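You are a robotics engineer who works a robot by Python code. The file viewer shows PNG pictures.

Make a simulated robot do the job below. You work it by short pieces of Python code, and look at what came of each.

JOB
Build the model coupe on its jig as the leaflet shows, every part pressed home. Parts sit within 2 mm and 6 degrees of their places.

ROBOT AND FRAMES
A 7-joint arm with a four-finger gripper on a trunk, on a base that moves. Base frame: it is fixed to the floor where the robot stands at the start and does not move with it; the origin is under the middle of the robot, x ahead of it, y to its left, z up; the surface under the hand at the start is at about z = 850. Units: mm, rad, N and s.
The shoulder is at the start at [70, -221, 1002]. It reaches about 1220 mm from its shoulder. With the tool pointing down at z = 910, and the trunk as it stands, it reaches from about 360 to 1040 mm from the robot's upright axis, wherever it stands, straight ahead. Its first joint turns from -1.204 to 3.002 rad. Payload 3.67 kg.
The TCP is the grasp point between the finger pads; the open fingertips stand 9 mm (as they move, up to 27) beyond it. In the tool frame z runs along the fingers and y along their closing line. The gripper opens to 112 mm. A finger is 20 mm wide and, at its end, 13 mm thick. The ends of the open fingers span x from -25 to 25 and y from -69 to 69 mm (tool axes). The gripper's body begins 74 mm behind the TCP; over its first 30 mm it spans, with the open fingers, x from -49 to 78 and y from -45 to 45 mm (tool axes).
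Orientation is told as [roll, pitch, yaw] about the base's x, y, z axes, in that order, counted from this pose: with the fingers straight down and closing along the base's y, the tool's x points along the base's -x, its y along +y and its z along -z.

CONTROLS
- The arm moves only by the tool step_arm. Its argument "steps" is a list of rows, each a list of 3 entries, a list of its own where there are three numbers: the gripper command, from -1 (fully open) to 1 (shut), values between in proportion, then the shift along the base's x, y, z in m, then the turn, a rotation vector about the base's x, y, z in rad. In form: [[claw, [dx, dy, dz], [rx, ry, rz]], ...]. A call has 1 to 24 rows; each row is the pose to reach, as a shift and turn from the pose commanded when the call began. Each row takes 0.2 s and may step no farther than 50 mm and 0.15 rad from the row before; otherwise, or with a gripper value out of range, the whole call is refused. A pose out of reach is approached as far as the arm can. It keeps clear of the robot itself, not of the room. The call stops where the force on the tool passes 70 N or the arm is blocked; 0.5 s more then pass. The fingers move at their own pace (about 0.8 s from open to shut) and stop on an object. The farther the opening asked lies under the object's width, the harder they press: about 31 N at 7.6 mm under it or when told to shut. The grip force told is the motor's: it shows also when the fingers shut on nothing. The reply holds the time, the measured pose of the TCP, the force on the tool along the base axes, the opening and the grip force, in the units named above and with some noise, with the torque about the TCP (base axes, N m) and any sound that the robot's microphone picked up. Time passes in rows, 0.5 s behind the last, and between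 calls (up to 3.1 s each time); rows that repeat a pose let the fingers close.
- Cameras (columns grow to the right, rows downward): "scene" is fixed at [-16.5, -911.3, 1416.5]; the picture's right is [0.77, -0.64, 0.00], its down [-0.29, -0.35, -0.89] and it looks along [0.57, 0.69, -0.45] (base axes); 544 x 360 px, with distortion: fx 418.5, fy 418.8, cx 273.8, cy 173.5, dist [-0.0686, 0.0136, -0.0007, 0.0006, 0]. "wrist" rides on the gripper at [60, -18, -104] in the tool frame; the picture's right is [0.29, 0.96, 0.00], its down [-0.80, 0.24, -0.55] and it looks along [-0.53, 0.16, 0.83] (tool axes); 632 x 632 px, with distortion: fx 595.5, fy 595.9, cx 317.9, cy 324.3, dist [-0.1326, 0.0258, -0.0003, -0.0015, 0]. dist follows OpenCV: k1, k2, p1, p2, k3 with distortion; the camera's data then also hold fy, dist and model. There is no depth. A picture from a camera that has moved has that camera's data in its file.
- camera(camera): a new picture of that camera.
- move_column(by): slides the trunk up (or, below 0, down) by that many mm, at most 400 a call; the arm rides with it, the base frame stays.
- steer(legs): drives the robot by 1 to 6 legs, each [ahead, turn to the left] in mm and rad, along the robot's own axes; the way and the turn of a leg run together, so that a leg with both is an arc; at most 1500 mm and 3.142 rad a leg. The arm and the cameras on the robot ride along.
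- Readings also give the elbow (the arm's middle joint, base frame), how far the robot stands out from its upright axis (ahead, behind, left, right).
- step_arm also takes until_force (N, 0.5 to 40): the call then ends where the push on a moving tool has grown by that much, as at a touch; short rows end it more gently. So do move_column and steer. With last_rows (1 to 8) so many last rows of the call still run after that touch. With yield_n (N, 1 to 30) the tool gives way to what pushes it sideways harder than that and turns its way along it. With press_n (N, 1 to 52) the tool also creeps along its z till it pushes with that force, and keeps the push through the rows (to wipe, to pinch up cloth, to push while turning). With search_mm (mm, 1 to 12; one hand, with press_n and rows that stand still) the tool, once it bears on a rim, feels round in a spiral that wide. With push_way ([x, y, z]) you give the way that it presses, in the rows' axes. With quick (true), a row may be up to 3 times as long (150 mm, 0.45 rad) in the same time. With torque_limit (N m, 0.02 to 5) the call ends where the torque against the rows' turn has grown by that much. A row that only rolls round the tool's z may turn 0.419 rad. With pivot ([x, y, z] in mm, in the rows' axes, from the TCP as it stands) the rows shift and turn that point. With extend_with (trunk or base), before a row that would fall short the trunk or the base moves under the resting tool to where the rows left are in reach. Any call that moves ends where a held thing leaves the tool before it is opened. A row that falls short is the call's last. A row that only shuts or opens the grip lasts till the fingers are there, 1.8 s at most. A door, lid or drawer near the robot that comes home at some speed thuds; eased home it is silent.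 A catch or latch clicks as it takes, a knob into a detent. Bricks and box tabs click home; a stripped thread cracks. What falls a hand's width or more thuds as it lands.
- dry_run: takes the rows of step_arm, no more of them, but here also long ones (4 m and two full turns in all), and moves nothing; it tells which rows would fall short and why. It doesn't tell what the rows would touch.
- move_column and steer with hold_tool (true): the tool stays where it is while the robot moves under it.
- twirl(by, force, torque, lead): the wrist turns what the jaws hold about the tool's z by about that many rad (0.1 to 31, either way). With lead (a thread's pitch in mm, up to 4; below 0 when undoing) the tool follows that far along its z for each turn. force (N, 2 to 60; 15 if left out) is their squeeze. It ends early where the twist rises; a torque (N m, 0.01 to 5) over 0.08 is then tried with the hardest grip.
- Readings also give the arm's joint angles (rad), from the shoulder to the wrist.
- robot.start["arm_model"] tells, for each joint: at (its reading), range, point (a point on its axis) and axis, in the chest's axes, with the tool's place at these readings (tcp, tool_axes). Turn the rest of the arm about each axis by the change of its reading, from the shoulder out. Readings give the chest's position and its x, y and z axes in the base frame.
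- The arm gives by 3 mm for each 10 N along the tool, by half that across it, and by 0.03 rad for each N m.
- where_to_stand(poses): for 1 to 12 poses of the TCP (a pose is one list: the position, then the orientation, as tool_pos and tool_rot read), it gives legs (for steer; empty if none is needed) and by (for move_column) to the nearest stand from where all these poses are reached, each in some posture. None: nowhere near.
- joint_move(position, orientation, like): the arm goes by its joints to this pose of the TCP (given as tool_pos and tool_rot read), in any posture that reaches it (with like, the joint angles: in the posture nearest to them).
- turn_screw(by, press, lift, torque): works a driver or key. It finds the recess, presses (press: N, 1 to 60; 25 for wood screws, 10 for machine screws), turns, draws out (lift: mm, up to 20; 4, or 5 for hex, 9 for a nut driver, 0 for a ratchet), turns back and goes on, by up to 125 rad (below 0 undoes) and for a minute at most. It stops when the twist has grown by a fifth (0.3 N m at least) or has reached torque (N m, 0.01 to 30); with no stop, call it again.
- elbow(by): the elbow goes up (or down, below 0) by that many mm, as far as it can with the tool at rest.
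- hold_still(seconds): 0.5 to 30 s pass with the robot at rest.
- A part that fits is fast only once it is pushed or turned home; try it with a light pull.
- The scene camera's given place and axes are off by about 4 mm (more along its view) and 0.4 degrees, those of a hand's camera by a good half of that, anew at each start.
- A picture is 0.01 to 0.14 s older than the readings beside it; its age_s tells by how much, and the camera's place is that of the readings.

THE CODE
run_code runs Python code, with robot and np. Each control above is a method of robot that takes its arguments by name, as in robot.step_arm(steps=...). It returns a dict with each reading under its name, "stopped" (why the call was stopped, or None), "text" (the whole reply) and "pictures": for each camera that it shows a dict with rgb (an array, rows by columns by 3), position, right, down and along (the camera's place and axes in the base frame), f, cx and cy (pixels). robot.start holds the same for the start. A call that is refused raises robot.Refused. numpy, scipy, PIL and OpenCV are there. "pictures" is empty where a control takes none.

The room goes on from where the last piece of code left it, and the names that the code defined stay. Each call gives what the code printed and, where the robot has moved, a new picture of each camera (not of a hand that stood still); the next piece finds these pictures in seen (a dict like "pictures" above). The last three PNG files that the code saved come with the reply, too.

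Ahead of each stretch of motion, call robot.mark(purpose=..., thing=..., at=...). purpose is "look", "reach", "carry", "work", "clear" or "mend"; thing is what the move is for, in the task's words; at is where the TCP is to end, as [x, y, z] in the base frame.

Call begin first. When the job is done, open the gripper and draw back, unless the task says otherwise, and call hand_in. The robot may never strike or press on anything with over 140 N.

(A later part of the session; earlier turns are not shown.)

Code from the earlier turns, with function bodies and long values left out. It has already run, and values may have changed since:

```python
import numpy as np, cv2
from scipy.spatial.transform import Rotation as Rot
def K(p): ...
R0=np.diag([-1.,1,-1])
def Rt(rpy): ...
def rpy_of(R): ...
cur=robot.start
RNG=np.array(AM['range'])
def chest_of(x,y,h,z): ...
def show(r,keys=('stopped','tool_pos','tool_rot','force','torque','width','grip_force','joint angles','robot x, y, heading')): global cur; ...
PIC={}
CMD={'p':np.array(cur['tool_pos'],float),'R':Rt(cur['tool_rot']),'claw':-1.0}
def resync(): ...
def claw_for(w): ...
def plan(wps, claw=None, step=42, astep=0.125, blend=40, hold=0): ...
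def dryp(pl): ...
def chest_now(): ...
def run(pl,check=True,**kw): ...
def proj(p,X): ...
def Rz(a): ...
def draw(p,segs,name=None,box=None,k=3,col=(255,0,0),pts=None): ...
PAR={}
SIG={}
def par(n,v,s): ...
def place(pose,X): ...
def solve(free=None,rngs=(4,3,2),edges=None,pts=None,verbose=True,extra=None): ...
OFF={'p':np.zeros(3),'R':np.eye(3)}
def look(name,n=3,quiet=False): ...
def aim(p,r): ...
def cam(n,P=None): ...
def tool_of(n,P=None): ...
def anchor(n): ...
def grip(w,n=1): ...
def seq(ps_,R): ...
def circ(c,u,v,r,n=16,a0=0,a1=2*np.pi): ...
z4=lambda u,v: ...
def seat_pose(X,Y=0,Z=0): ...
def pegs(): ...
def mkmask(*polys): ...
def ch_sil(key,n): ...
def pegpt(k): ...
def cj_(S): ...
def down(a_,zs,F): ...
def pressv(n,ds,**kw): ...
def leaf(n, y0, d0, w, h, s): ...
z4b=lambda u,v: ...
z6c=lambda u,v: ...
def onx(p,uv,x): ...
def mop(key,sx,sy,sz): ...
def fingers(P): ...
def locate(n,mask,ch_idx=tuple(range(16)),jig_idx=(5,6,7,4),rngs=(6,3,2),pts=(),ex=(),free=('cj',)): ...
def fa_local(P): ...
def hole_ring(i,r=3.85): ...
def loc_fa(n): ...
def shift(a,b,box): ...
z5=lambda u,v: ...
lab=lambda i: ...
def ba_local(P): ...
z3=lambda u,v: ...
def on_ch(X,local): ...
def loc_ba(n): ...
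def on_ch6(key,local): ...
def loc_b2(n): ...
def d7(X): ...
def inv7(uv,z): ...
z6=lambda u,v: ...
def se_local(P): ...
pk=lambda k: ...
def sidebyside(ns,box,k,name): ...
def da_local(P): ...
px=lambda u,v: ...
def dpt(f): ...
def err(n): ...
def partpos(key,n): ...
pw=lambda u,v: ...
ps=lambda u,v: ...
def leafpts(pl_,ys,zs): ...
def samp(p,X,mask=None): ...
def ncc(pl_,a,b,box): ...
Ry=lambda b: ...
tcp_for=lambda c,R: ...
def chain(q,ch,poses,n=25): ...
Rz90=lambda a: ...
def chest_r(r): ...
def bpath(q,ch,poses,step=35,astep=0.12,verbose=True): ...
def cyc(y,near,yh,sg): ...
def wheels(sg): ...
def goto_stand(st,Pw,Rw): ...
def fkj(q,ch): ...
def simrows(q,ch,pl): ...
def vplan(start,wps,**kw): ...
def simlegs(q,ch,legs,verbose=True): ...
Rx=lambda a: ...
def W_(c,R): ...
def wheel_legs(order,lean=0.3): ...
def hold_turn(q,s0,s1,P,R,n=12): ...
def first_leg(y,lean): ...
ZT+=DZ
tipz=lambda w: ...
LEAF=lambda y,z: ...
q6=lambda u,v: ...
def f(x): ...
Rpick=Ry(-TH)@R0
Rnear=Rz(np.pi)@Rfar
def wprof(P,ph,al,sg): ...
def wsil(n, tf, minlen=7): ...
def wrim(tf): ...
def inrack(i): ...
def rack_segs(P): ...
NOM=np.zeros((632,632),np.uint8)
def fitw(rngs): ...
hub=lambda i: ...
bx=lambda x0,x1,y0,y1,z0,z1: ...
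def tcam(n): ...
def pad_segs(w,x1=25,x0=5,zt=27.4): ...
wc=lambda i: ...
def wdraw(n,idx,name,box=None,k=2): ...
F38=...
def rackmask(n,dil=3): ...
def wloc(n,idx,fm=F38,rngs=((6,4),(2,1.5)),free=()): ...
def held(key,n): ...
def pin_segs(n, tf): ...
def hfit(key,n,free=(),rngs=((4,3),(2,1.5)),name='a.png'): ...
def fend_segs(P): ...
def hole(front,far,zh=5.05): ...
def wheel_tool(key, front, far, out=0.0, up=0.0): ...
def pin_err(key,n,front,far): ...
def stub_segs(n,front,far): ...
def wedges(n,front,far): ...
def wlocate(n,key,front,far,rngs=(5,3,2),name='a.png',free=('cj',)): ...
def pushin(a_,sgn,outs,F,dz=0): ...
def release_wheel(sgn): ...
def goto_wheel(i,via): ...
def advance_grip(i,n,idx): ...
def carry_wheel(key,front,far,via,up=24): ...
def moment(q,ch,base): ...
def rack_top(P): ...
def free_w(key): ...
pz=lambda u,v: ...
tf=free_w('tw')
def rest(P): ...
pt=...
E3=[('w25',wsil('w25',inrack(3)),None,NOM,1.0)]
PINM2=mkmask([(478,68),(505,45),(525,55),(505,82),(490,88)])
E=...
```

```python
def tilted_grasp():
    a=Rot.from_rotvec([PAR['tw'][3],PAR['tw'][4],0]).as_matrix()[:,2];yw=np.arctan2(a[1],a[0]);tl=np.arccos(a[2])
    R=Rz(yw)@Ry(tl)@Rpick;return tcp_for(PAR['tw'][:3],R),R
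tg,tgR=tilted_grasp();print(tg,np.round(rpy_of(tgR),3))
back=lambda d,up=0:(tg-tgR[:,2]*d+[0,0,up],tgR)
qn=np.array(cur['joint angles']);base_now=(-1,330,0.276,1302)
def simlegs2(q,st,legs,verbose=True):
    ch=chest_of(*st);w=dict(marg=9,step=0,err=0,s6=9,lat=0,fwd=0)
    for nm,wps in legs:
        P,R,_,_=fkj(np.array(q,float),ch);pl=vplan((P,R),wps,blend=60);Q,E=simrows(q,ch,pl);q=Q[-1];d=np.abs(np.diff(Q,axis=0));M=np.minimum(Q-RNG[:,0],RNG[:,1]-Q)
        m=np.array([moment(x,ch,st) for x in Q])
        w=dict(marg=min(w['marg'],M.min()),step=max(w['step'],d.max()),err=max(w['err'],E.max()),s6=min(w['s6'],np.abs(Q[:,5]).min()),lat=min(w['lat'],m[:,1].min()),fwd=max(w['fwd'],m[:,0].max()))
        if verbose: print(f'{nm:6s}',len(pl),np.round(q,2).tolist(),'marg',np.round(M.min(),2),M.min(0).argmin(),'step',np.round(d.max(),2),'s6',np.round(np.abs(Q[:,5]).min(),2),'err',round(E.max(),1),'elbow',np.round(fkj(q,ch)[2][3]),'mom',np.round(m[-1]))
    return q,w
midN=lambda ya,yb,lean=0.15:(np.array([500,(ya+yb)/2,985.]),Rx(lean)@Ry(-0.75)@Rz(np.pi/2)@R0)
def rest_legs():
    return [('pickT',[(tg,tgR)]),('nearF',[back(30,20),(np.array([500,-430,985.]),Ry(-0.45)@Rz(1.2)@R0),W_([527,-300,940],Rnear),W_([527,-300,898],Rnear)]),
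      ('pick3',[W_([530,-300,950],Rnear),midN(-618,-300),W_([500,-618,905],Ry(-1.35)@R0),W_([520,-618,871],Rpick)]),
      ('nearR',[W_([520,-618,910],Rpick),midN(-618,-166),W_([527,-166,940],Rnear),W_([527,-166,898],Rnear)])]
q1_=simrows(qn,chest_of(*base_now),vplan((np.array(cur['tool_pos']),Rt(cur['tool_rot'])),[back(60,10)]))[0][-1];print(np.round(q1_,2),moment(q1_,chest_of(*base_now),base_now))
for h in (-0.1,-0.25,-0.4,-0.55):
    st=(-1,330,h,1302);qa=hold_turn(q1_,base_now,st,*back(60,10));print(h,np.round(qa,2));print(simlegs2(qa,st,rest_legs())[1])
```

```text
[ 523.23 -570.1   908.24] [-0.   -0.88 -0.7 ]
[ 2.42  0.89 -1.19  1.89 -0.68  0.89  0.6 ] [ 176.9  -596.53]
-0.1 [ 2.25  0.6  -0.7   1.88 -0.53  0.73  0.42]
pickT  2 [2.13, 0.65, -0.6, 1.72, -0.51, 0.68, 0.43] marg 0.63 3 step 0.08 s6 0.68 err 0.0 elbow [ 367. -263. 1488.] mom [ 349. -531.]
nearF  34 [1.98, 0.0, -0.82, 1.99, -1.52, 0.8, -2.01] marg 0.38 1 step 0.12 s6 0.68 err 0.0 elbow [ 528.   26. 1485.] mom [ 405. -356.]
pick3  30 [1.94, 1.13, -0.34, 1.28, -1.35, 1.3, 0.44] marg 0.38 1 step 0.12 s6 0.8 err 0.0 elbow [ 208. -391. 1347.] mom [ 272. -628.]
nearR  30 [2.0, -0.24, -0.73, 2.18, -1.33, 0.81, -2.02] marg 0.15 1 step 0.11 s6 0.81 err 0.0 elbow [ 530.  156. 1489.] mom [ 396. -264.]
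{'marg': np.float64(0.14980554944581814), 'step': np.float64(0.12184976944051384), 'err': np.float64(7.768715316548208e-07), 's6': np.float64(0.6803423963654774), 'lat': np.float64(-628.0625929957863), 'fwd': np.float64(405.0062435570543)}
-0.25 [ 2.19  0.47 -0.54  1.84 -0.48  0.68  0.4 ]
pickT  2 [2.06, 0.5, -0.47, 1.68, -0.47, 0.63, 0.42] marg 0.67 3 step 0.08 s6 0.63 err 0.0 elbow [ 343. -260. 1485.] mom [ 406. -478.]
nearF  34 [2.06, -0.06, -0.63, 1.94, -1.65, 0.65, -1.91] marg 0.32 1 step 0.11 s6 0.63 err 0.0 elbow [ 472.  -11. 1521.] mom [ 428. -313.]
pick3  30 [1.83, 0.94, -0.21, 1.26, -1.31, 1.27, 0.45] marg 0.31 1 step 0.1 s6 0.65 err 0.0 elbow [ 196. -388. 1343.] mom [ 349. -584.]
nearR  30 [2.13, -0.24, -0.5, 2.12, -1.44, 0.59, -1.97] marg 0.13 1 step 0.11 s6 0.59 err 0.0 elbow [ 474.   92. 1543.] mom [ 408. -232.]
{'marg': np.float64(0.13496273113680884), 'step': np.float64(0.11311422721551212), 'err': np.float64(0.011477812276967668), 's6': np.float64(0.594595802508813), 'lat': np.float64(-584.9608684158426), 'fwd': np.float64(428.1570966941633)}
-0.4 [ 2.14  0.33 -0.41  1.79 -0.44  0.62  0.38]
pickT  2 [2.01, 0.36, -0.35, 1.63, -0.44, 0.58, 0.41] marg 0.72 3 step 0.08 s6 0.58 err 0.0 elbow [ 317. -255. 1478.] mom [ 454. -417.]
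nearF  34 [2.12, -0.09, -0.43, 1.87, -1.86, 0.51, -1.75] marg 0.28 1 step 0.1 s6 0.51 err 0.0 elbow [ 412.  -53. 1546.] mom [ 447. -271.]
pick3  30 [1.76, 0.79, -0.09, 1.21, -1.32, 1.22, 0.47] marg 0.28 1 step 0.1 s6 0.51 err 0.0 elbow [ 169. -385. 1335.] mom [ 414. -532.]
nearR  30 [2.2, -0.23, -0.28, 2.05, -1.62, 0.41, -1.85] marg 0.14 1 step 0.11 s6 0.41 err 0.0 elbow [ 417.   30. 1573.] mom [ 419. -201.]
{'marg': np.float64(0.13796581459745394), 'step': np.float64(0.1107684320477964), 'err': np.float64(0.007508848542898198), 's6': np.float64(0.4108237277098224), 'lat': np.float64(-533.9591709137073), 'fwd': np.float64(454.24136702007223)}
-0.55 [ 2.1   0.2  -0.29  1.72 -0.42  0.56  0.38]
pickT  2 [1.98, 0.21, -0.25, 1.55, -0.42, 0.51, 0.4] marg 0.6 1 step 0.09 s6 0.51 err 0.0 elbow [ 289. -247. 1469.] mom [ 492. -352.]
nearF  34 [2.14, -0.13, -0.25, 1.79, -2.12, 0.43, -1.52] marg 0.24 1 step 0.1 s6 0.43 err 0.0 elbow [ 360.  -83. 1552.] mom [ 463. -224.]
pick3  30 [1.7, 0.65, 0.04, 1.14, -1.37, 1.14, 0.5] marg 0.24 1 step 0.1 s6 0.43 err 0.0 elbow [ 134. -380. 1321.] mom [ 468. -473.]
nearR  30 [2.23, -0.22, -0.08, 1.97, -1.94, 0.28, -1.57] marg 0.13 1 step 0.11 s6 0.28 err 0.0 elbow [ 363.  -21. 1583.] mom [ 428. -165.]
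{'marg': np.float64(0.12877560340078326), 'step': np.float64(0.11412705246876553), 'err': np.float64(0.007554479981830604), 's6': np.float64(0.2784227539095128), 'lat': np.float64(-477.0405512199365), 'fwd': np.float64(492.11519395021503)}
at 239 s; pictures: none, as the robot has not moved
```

```python
robot.mark(purpose='mend',thing='wheel',at=[float(x) for x in back(60,10)[0]])
resync();OFF['p']=np.zeros(3);OFF['R']=np.eye(3)
pl=plan([(CMD['p']+[-4,4,22],CMD['R']),back(60,10)],step=18,astep=0.075,blend=12,hold=2);print(len(pl))
r=run(pl);print(r['chest axes'][2])
r=robot.steer(legs=[[0,-0.776]],hold_tool=True);show(r);print(r['chest axes'][2],r['chest position'])
look('w26',5)
tf=free_w('tw')
draw(cam('w26'),list(wsil('w26',tf)(PAR))+list(wrim(tf)(PAR))+list(wsil('w26',inrack(3))(PAR))+list(rack_top(PAR)),'a.png',None,2)
```

```text
17
stopped: None; tool_pos: [479.6, -519.2, 942.5]; tool_rot: [0.054, -0.866, -0.778]; force: [0.4, -0.4, 0.0]; torque: [0.0, 0.0, 0.01]; width: 37.6; grip_force: 0.0; joint angles: [2.421, 0.894, -1.176, 1.936, -0.642, 0.902, 0.599]; robot x, y, heading: [-3.1, 327.3, 0.276]
  >> mean force: [0.23, -0.12, -0.52] | joints allow a turn about the tool's z of: [2.793, -6.283] | stops so far: 1
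  err vs cmd [ -8.44  20.97 -14.04] [ 34.1 -14.2 -31.8] mrad
[0.0002, -0.0004, 1.0]
stopped: None; tool_pos: [473.4, -522.4, 943.4]; tool_rot: [0.047, -0.864, -0.776]; force: [0.0, -0.1, -0.2]; torque: [0.03, 0.01, 0.02]; width: 37.6; grip_force: 0.0; joint angles: [2.115, 0.26, -0.295, 1.792, -0.361, 0.6, 0.332]; robot x, y, heading: [-4.9, 330.6, -0.509]
  >> stops so far: 1
[-0.0002, -0.0004, 1.0] [-1.9, 329.1, 1300.9]
w26 cam-implied tool [ 474.08 -521.99  942.86] [0.0448, -0.8652, -0.7736] - cmd [-13.97  18.18 -13.67] [ 30.3  -9.5 -34.5] - reading [ 0.68  0.41 -0.54]
at 250 s; pictures: scene, wrist, a.png
```

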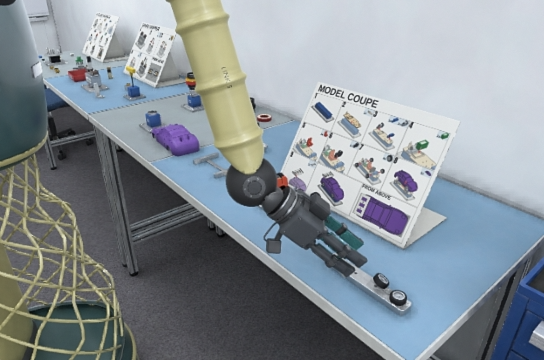

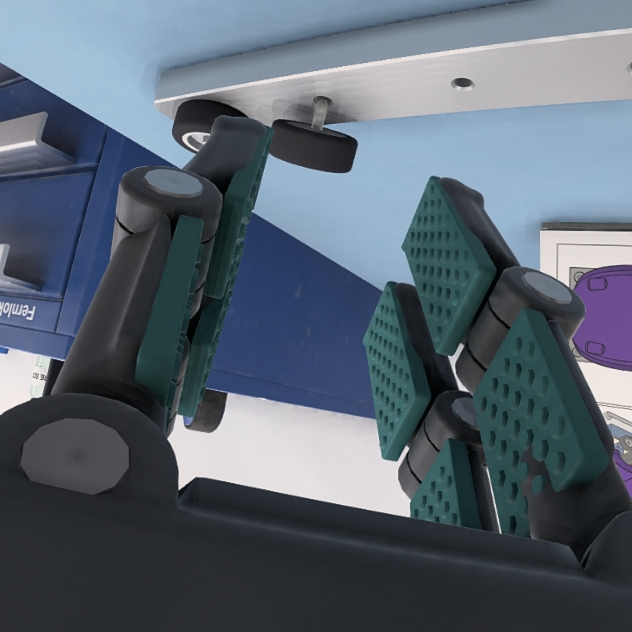

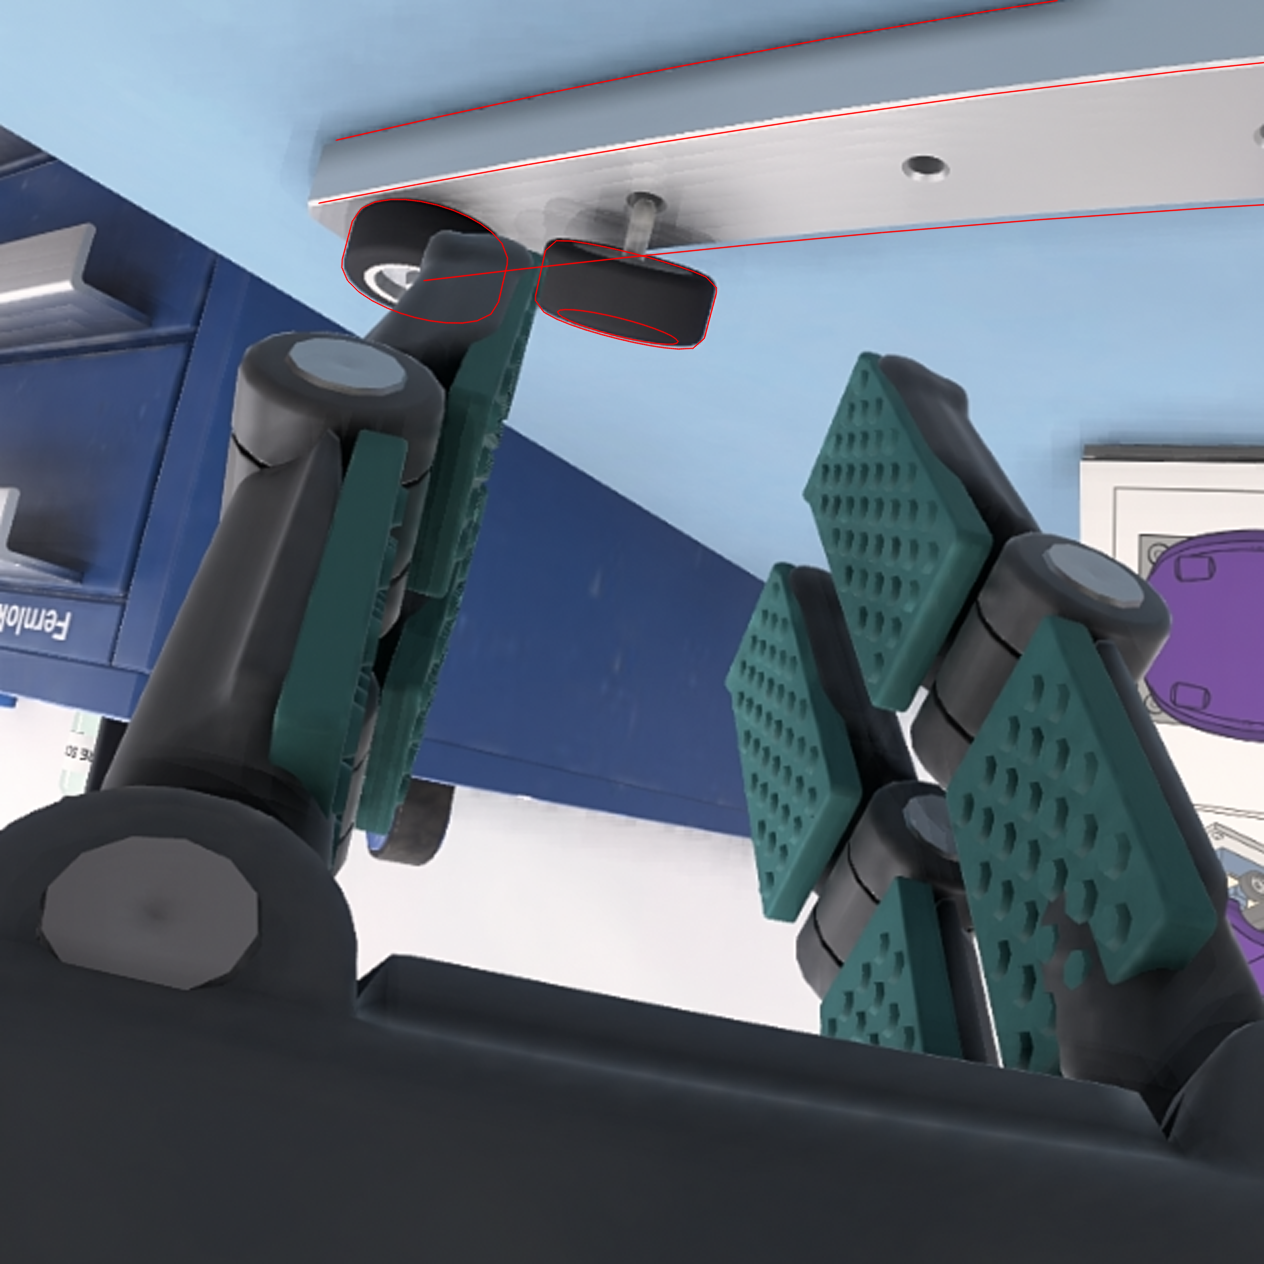

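```python
resync()
def pinmask(n,tf):
    X=tf(PAR,np.array([[3.2*np.cos(a),3.2*np.sin(a),z] for a in np.linspace(0,6.28,12) for z in (-6,-17)]));m=np.zeros((632,632),np.uint8)
    cv2.fillConvexPoly(m,cv2.convexHull(proj(cam(n),X).round().astype(np.int32)),1);return m
def tw_edges(n,fm):
    pm=((pinmask(n,tf)>0)|(fm>0)).astype(np.uint8)
    return [(n,wsil(n,tf,6),None,pm,1.0),(n,pin_segs(n,tf),[0,1],fm,1.0),(n,pin_segs(n,tf),list(range(3,25)),pm,0),(n,wsil(n,inrack(3),6),None,fm,1.0)]
rh=lambda i:(lambda P:np.array(circ([*P[f'wh{i}'],P['wz'][0]-6],[1,0,0],[0,1,0],3.6,10)))
for rg in ((4,3),(2,1.5)):
    E=tw_edges('w25',NOM)+[('w25',rack_top,[1],NOM)]+tw_edges('w26',F38)+[('w26',rack_top,[2],F38)]
    solve(free=['tw','e_w25','e_w26'],rngs=rg,edges=E,pts=[('w26',lambda P:[np.r_[P['wh1'],P['wz'][0]-6]],np.array([462.5,83.8]),0.5)],verbose=rg[0]==2)
print(np.round(PAR['tw'],3).tolist(),rest(PAR),PAR['e_w26']);anchor('w26')
tg,tgR=tilted_grasp();print(tg,np.round(rpy_of(tgR),3))
draw(cam('w26'),[s for e in E if e[0]=='w26' for s in e[1](PAR)]+list(rh(1)(PAR)),'a.png',(150,30,500,200),4)
```

```text
edges [('w25', 94, 0.06), ('w25', 14, 0.09), ('w25', 21, 0.13), ('w25', 43, 0.06), ('w25', 61, 0.05), ('w26', 52, 0.08), ('w26', 10, 0.15), ('w26', 18, 0.37), ('w26', 35, 0.07), ('w26', 75, 1.03)]
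pts 1.27
tw [526.25, -573.33, 877.86, 0.35, 0.41] +- [0.095, 0.037, 0.029, 0.001, 0.001]
[526.251, -573.329, 877.864, 0.348, 0.41] [ 4.44 -2.73] [-0.16  0.06 -0.42  1.17  0.76 -0.27]
anchor w26 [ 473.14 -522.26  943.56] [0.0466, -0.8658, -0.7759] off [-0.26  0.14  0.16]
[ 522.57 -570.21  908.31] [ 0.   -0.88 -0.7 ]
at 250 s; pictures: a.png
```

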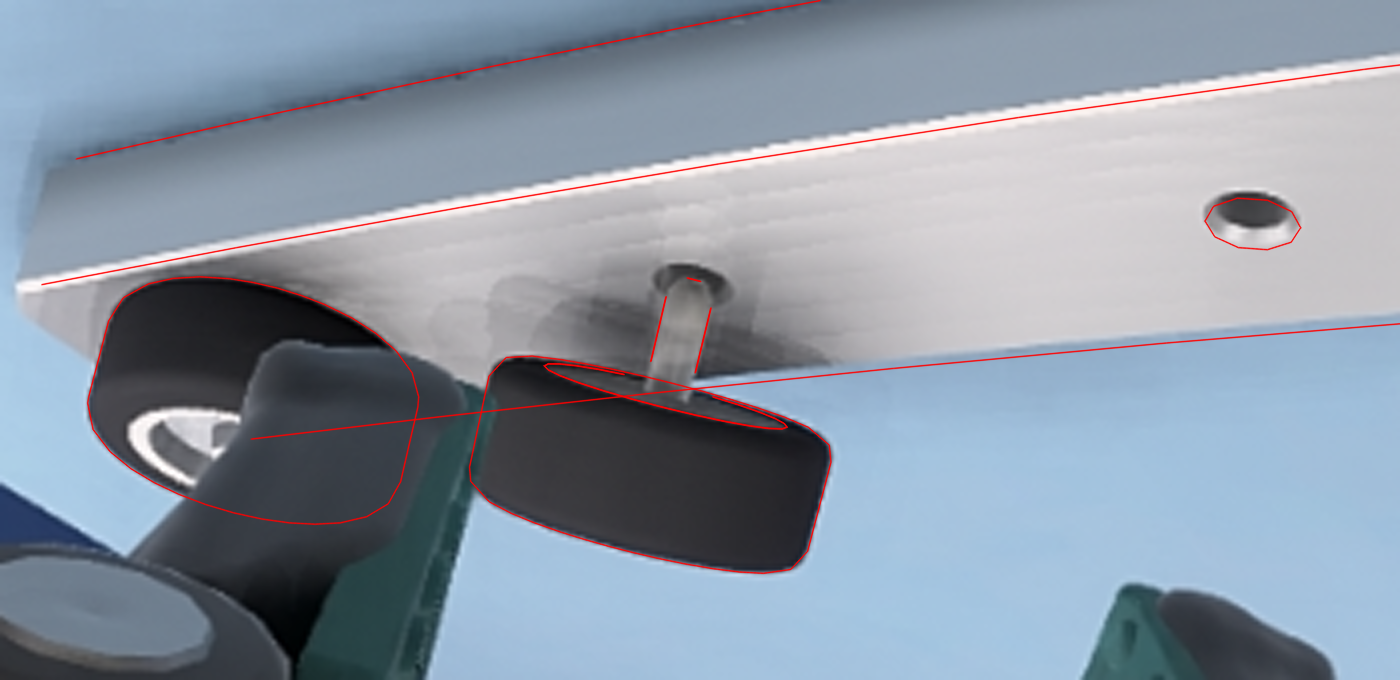

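```python
robot.mark(purpose='mend',thing='wheel',at=[float(x) for x in tg])
pl=plan([aim(*back(18,2))],claw=claw_for(41),step=18,astep=0.05,hold=2);print(len(pl))
r=run(pl);print(r['chest axes'][2])
look('w27',4)
def twloc(n,fm,rngs=((8,5,3),(2,1.5)),free=()):
    for rg in rngs:
        E=tw_edges(n,fm);solve(free=['e_'+n]+list(free),rngs=rg,edges=E,pts=[],verbose=rg==rngs[-1])
    anchor(n);Pt,Rt_=tool_of(n);c=Rt_.T@(PAR['tw'][:3]-Pt);print('wheel in tool',c,'rot err',np.round(Rot.from_matrix(Rt_@tgR.T).as_rotvec()*1000,1),'vs reading',Pt-PIC[n]['reading'][0])
    draw(cam(n),[s for e in E for s in e[1](PAR)],'a.png',(120,30,500,280),3);return c
F41=cv2.dilate(F38,np.ones((1,13),np.uint8))
c=twloc('w27',F41)
```

```text
7
stopped: None; tool_pos: [512.7, -561.5, 920.2]; tool_rot: [0.0, -0.868, -0.699]; force: [-1.0, -0.1, -0.3]; torque: [0.0, -0.03, 0.01]; width: 40.7; grip_force: 0.0; joint angles: [2.033, 0.286, -0.262, 1.627, -0.412, 0.524, 0.335]; robot x, y, heading: [-4.9, 330.6, -0.509]
  >> mean force: [-0.18, -0.26, -0.31] | joints allow a turn about the tool's z of: [4.887, -5.585] | stops so far: 1
  err vs cmd [ 0.42 -0.09 -1.48] [3.6 4.9 3.7] mrad
[0.0001, -0.0006, 1.0]
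w27 cam-implied tool [ 514.59 -562.22  919.77] [-0.0021, -0.8704, -0.6982] - cmd [ 2.31 -0.81 -1.9 ] [1.1 4.  2.8] - reading [ 1.89 -0.72 -0.43]
edges [('w27', 87, 0.07), ('w27', 14, 0.1), ('w27', 19, 0.54), ('w27', 55, 0.07)]
anchor w27 [ 512.53 -561.29  921.12] [-0.0012, -0.8712, -0.6998] off [ 0.25  0.12 -0.55]
wheel in tool [21.35 -0.32 41.82] rot err [2.5 4.1 2.2] vs reading [-0.17  0.21  0.92]
at 252 s; pictures: scene, wrist, a.png
```

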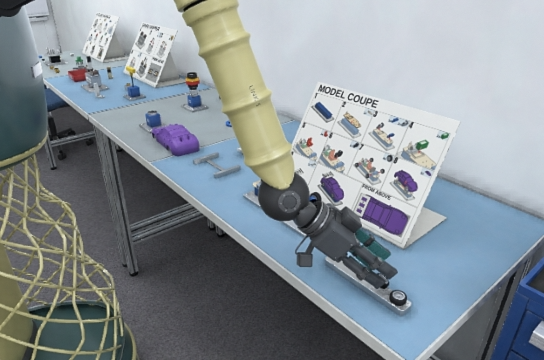

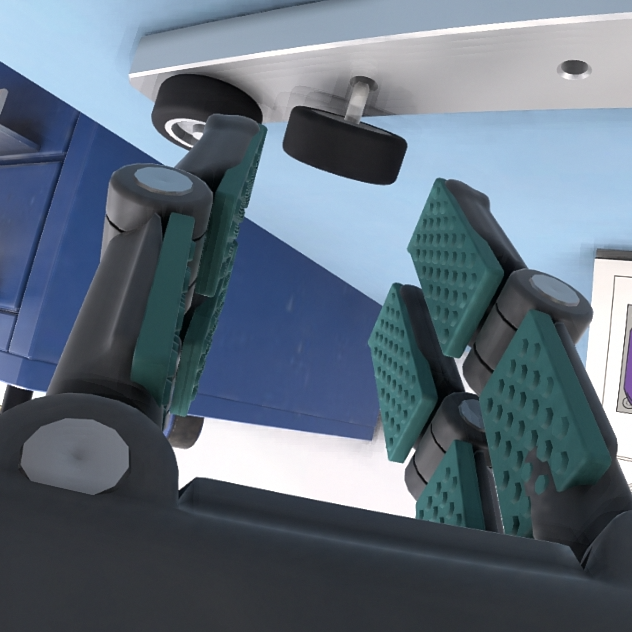

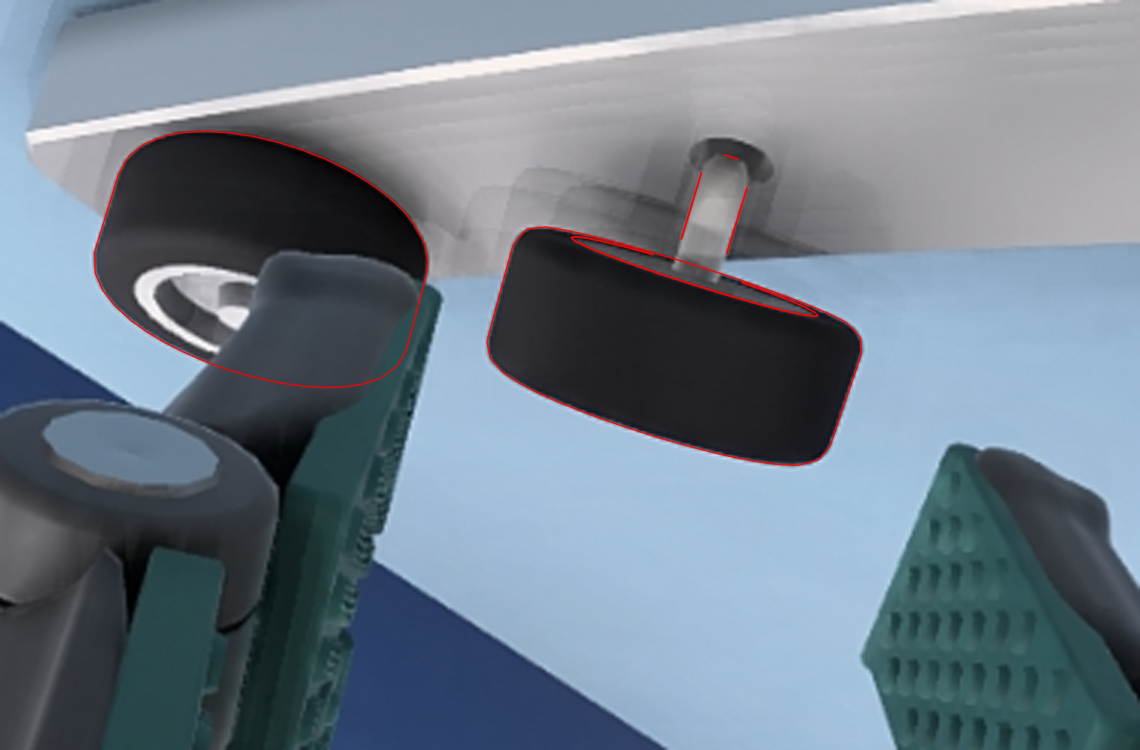

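```python
tgt=PAR['tw'][:3]-tgR@[19.7,0.1,23.3];a_=aim(tgt,tgR);zt=tgR[:,2]
r=run(seq([a_[0]-zt*d for d in (11,4,1,0,0)],a_[1]),check=False,until_force=3)
look('w28',4)
c=twloc('w28',F41)
if not r['stopped'] and 18.6<c[0]<21.3 and abs(c[1])<1.0 and 22.2<c[2]<24.3:
    grip(20);look('w29',5)
    par('h_w2',[c[0],0.15,c[2],0,0],[1,0.4,0.8,0.04,0.04])
    hfit('h_w2','w29',rngs=((8,5,3),(2,1.5)),name='b.png')
```

```text
stopped: None; tool_pos: [522.3, -569.7, 908.6]; tool_rot: [0.001, -0.879, -0.703]; force: [-0.5, 0.3, 0.4]; torque: [-0.03, 0.01, 0.02]; width: 40.7; grip_force: 0.1; joint angles: [1.998, 0.29, -0.25, 1.581, -0.41, 0.522, 0.339]; robot x, y, heading: [-4.9, 330.6, -0.509]
  >> joints allow a turn about the tool's z of: [5.411, -5.585] | stops so far: 1
  err vs cmd [0.39 0.41 0.13] [-0.5  0.2  2.7] mrad
w28 cam-implied tool [ 523.03 -570.19  907.27] [-0.0008, -0.8804, -0.6998] - cmd [ 1.13 -0.09 -1.2 ] [-2.2 -0.1  4.6] - reading [ 0.73 -0.49 -1.33]
edges [('w28', 98, 0.06), ('w28', 16, 0.11), ('w28', 17, 0.15), ('w28', 49, 0.1)]
anchor w28 [ 521.27 -569.82  908.57] [-0.0012, -0.8792, -0.7] off [-0.63  0.29  0.1 ]
wheel in tool [19.78  0.55 24.26] rot err [-2.7 -2.   1.9] vs reading [-1.03 -0.12 -0.03]
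stopped: None; tool_pos: [522.8, -569.6, 909.1]; tool_rot: [0.005, -0.878, -0.71]; force: [0.1, 0.8, 1.6]; torque: [0.02, -0.05, 0.02]; width: 30.8; grip_force: 31.0; joint angles: [1.998, 0.286, -0.251, 1.581, -0.398, 0.52, 0.34]; robot x, y, heading: [-4.9, 330.6, -0.509]
  >> mean force: [0.01, 0.06, 0.66] | joints allow a turn about the tool's z of: [5.411, -5.585] | stops so far: 1
w29 cam-implied tool [ 523.09 -570.41  908.7 ] [0.002, -0.8803, -0.7092] - cmd [ 1.19 -0.31  0.23] [-0.8 -1.2 -2.7] - reading [ 0.29 -0.81 -0.4 ]
edges [('w29', 62, 0.07), ('w29', 16, 0.08), ('w29', 19, 0.1)]
h_w2 [20.49, 0.22, 24.2, -0.01, 0.02] +- [0.049, 0.032, 0.164, 0.001, 0.001]
h_w2 [20.486, 0.224, 24.2, -0.011, 0.015]
at 254 s; pictures: scene, wrist, a.png, b.png
```

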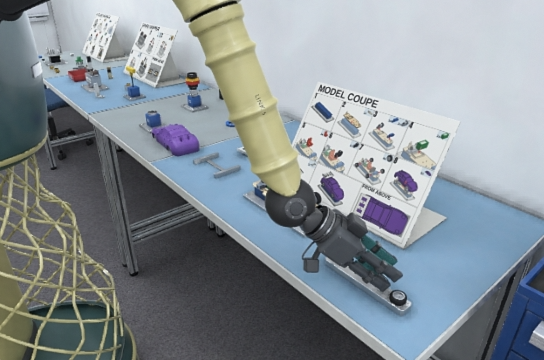

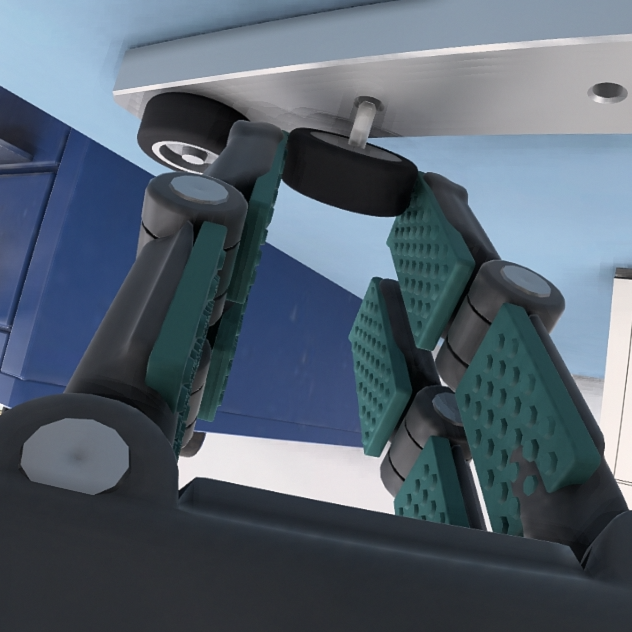

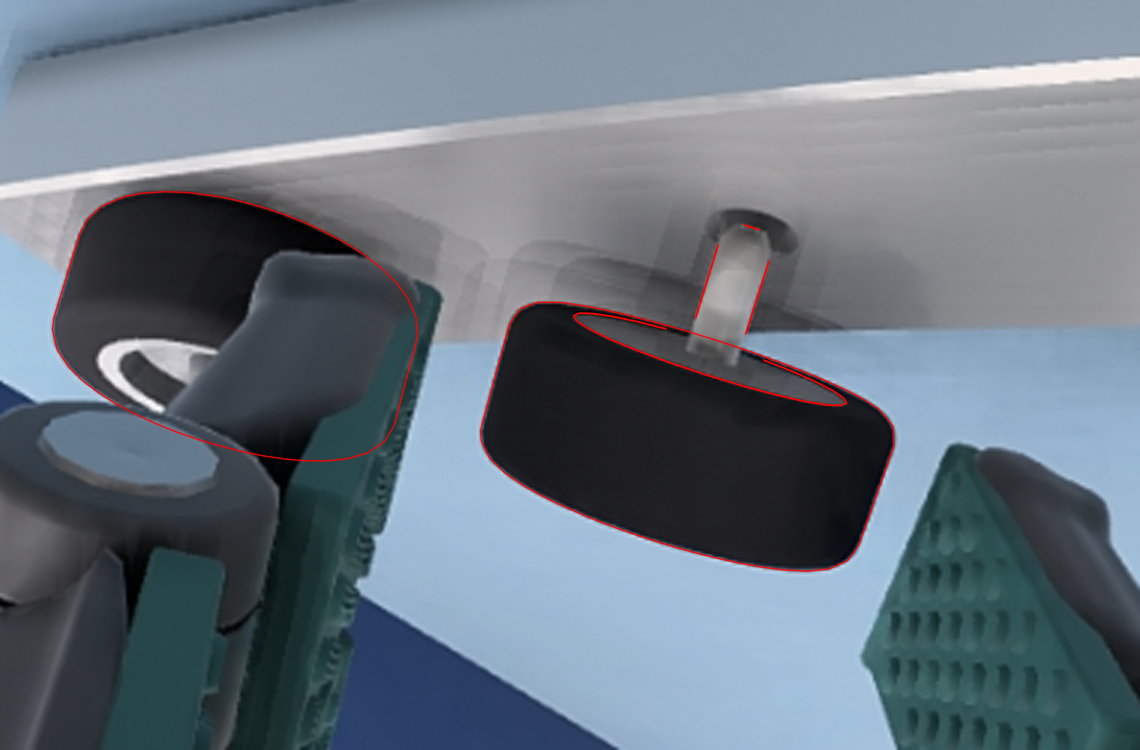

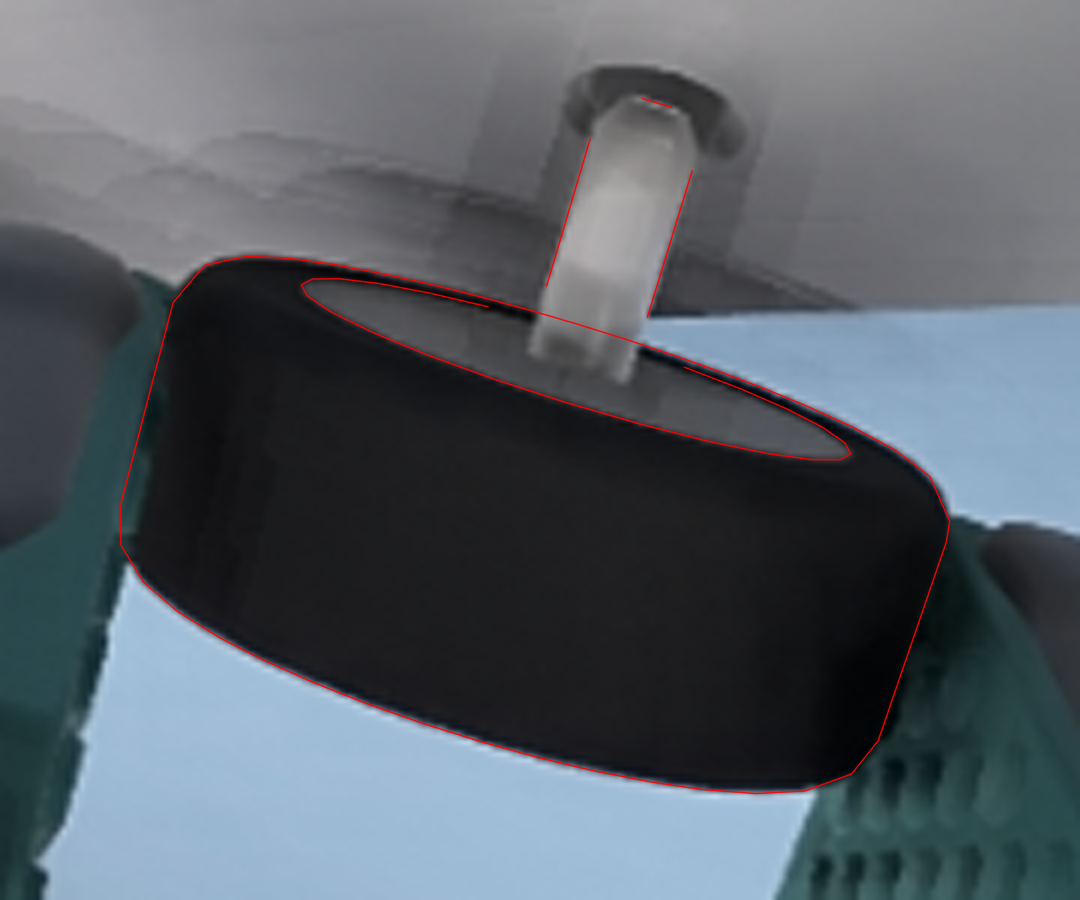

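```python
def check(pl,key=None):
    Q,E=simrows(np.array(cur['joint angles']),chest_now(),pl);b=cur['robot x, y, heading'];m=np.array([moment(x,chest_now(),b) for x in Q])
    print('rows',len(pl),'q end',np.round(Q[-1],2).tolist(),'step',np.round(np.abs(np.diff(Q,axis=0)).max(0),2).tolist(),'marg',round(np.minimum(Q-RNG[:,0],RNG[:,1]-Q).min(),2),'s6',round(np.abs(Q[:,5]).min(),2),'err',round(E.max(),1),'lat',round(m[:,1].min()),'fwd',round(m[:,0].max()))
    pts_=[[sx*25,sy*32,27] for sx in (-1,1) for sy in (-1,1)]+[[80,-18,-105],[40,0,25]]
    for c_,p_,R_ in pl[::3]:
        X=p_+np.array(pts_)@R_.T;k=X[:,2].argmin();print('  ',np.round(p_).astype(int).tolist(),'low',np.round(X[k]).astype(int).tolist(),'cam',np.round(X[4]).astype(int).tolist())
def carry_near(key,front,via,lift=(0,0,1.)):
    tp,tR=wheel_tool(key,front,0,0,0);robot.mark(purpose='carry',thing='wheel',at=[float(x) for x in tp])
    p0,R_0=CMD['p'].copy(),CMD['R'].copy();lift=np.array(lift)
    first=seq([p0+lift*z for z in (5,16)],R_0)
    OFF['p']=np.array([0,0,-0.5]);OFF['R']=np.eye(3)
    a_=aim(*wheel_tool(key,front,0,14,24))
    pl=first+vplan((first[-1][1],R_0),[(p0+lift*45,R_0)]+via+[(a_[0]+[-3,0,28],a_[1]),a_],step=38,astep=0.14,blend=45,hold=3)
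    return pl
pl=carry_near('h_w2',1,[(np.array([505,-450,985.]),Ry(-0.45)@Rz(1.0)@R0)])
check(pl);print(dryp(pl))
```

```text
rows 35 q end [2.23, 0.05, -0.16, 1.83, -2.58, 0.34, -1.16] step [0.04, 0.04, 0.03, 0.02, 0.15, 0.03, 0.1] marg 0.28 s6 0.34 err 0.0 lat -384 fwd 485
   [522, -570, 913] low [517, -566, 867] cam [410, -498, 919]
   [521, -562, 956] low [514, -560, 909] cam [403, -501, 964]
   [517, -532, 964] low [503, -539, 919] cam [386, -516, 987]
   [512, -502, 971] low [504, -485, 926] cam [389, -529, 1016]
   [508, -471, 979] low [488, -466, 935] cam [411, -533, 1047]
   [505, -441, 984] low [480, -449, 943] cam [444, -523, 1070]
   [504, -412, 982] low [484, -434, 943] cam [481, -499, 1080]
   [503, -383, 979] low [474, -369, 942] cam [517, -459, 1087]
   [502, -353, 977] low [469, -357, 940] cam [546, -404, 1092]
   [501, -324, 974] low [472, -344, 941] cam [562, -339, 1091]
   [501, -300, 959] low [480, -268, 929] cam [566, -282, 1074]
   [503, -300, 944] low [482, -268, 914] cam [567, -282, 1059]
every row is in reach
at 254 s; pictures: scene, wrist
```

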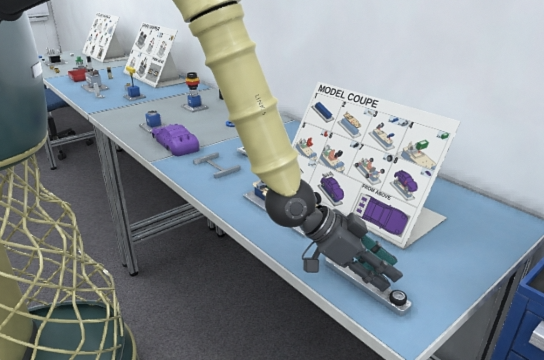

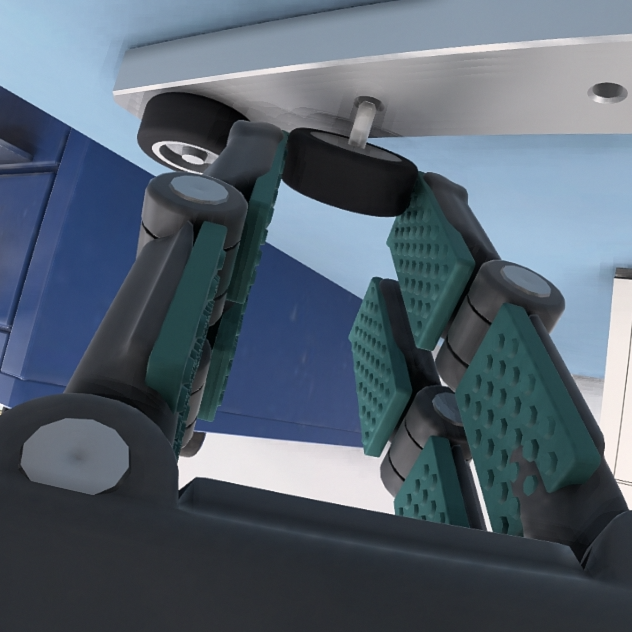

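```python
r=run(pl,check=False);print(r['chest axes'][2])
look('w30',5)
h0=PAR['h_w2'].copy();par('h_w2',h0,[0.3,0.2,0.2,0.005,0.005]);hfit('h_w2','w30',name=None);print(PAR['h_w2']-h0)
e=wlocate('w30','h_w2',1,0,rngs=(12,8,5,3,2))
```

```text
stopped: None; tool_pos: [503.4, -300.8, 942.1]; tool_rot: [-0.003, 0.14, 3.137]; force: [-0.2, -0.2, -0.5]; torque: [-0.02, 0.01, 0.0]; width: 30.8; grip_force: 31.2; joint angles: [2.215, 0.0, -0.199, 1.82, -2.428, 0.372, -1.274]; robot x, y, heading: [-4.9, 330.6, -0.509]
  >> mean force: [0.04, 0.03, -0.26] | joints allow a turn about the tool's z of: [4.712, -2.094] | stops so far: 1
  err vs cmd [ 0.6  -1.01 -2.01] [3.1 1.7 3. ] mrad
[0.0001, -0.0009, 1.0]
w30 cam-implied tool [ 504.47 -298.98  943.85] [-0.0023, 0.1382, 3.1377] - cmd [ 1.66  0.81 -0.26] [2.4 3.5 3.5] - reading [1.07 1.82 1.75]
edges [('w30', 63, 0.07), ('w30', 16, 0.14), ('w30', 19, 0.1)]
h_w2 [20.5, 0.2, 24.24, -0.01, 0.02] +- [0.038, 0.028, 0.124, 0.001, 0.001]
h_w2 [20.504, 0.205, 24.244, -0.011, 0.016]
[ 0.02 -0.02  0.04  0.    0.  ]
edges [('w30', 16, 0.11), ('w30', 25, 0.69), ('w30', 8, 1.71), ('w30', 67, 0.15), ('w30', 56, 0.12), ('w30', 150, 0.23), ('w30', 14, 0.13), ('w30', 3, 0.35), ('w30', 13, 0.31)]
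cj [580.0386, -232.6893, 893.4961, -1.5693] +- [0.073, 0.09, 0.01, 0.001]
anchor w30 [ 504.8  -299.79  942.42] [-0.0017, 0.1396, 3.1388] off [ 2.    0.   -1.69]
  vs reading [1.4  1.01 0.32] vs cam [ 0.33 -0.81 -1.43]
pin tip - hole [-1.66, 0.46, 22.69] root [-11.66, 0.39, 22.71]
at 262 s; pictures: scene, wrist, a.png
```

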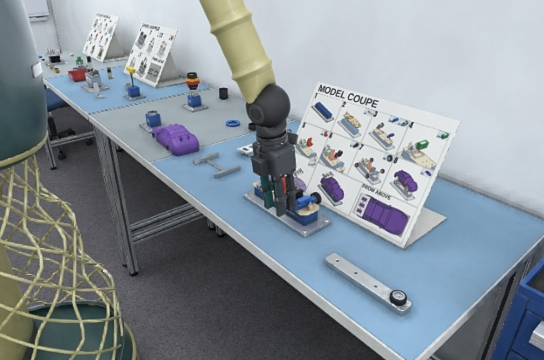

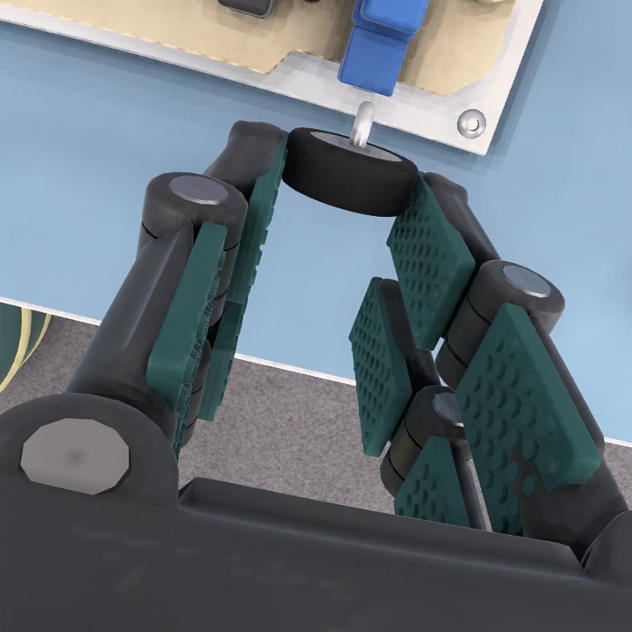

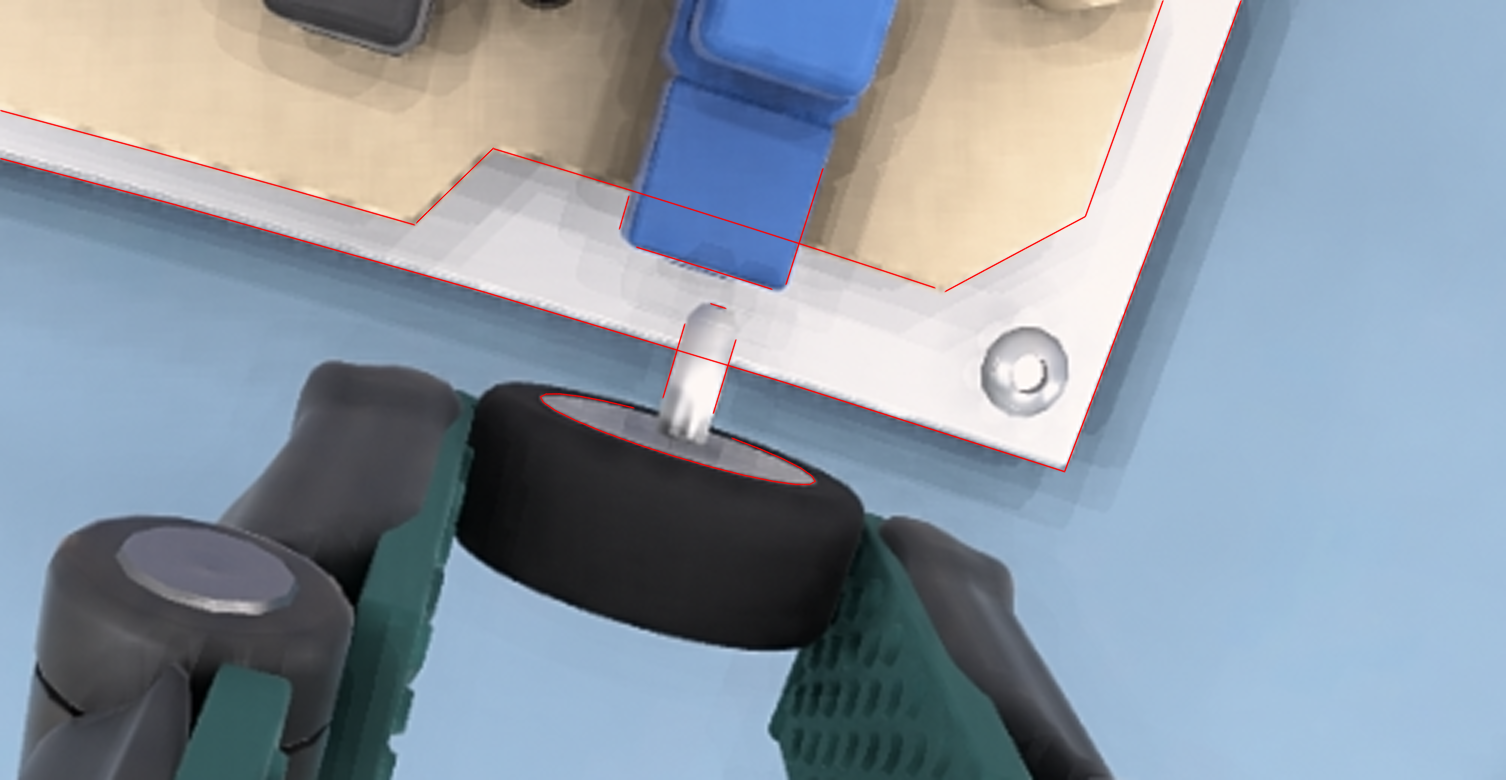

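```python
tp,tR=wheel_tool('h_w2',1,0,13.0,0);a_=aim(tp,tR);print(a_[0]-CMD['p'])
r=run(seq([a_[0]+[0,0,z] for z in (14,5,1,0,0)],a_[1]),check=False,until_force=4)
look('w31',5)
e=wlocate('w31','h_w2',1,0)
```

```text
[ -1.37  -0.16 -22.75]
stopped: None; tool_pos: [503.0, -300.1, 921.2]; tool_rot: [0.0, 0.139, 3.128]; force: [0.1, 0.6, -0.9]; torque: [0.03, 0.03, -0.06]; width: 30.8; grip_force: 30.7; joint angles: [2.18, 0.017, -0.187, 1.812, -2.414, 0.34, -1.286]; robot x, y, heading: [-4.9, 330.6, -0.509]
  >> joints allow a turn about the tool's z of: [4.712, -2.094] | stops so far: 1
  err vs cmd [ 1.57 -0.15 -0.16] [1.9 4.3 0. ] mrad
w31 cam-implied tool [ 503.19 -298.52  920.73] [-0.0011, 0.1392, 3.127] - cmd [ 1.76  1.44 -0.63] [ 3.1  4.1 -0.8] - reading [ 0.19  1.58 -0.47]
edges [('w31', 19, 0.22), ('w31', 28, 0.39), ('w31', 1, 0.34), ('w31', 80, 0.14), ('w31', 57, 0.05), ('w31', 159, 0.11), ('w31', 15, 0.07), ('w31', 4, 0.02), ('w31', 15, 0.22)]
cj [580.1176, -232.578, 893.496, -1.5705] +- [0.069, 0.087, 0.01, 0.001]
anchor w31 [ 502.66 -299.8   920.86] [-0.0003, 0.139, 3.1287] off [ 1.23  0.15 -0.5 ]
  vs reading [-0.34  0.3  -0.34] vs cam [-0.53 -1.29  0.13]
pin tip - hole [-3.81, -0.16, 1.11] root [-13.81, -0.13, 1.13]
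at 263 s; pictures: scene, wrist, a.png
```

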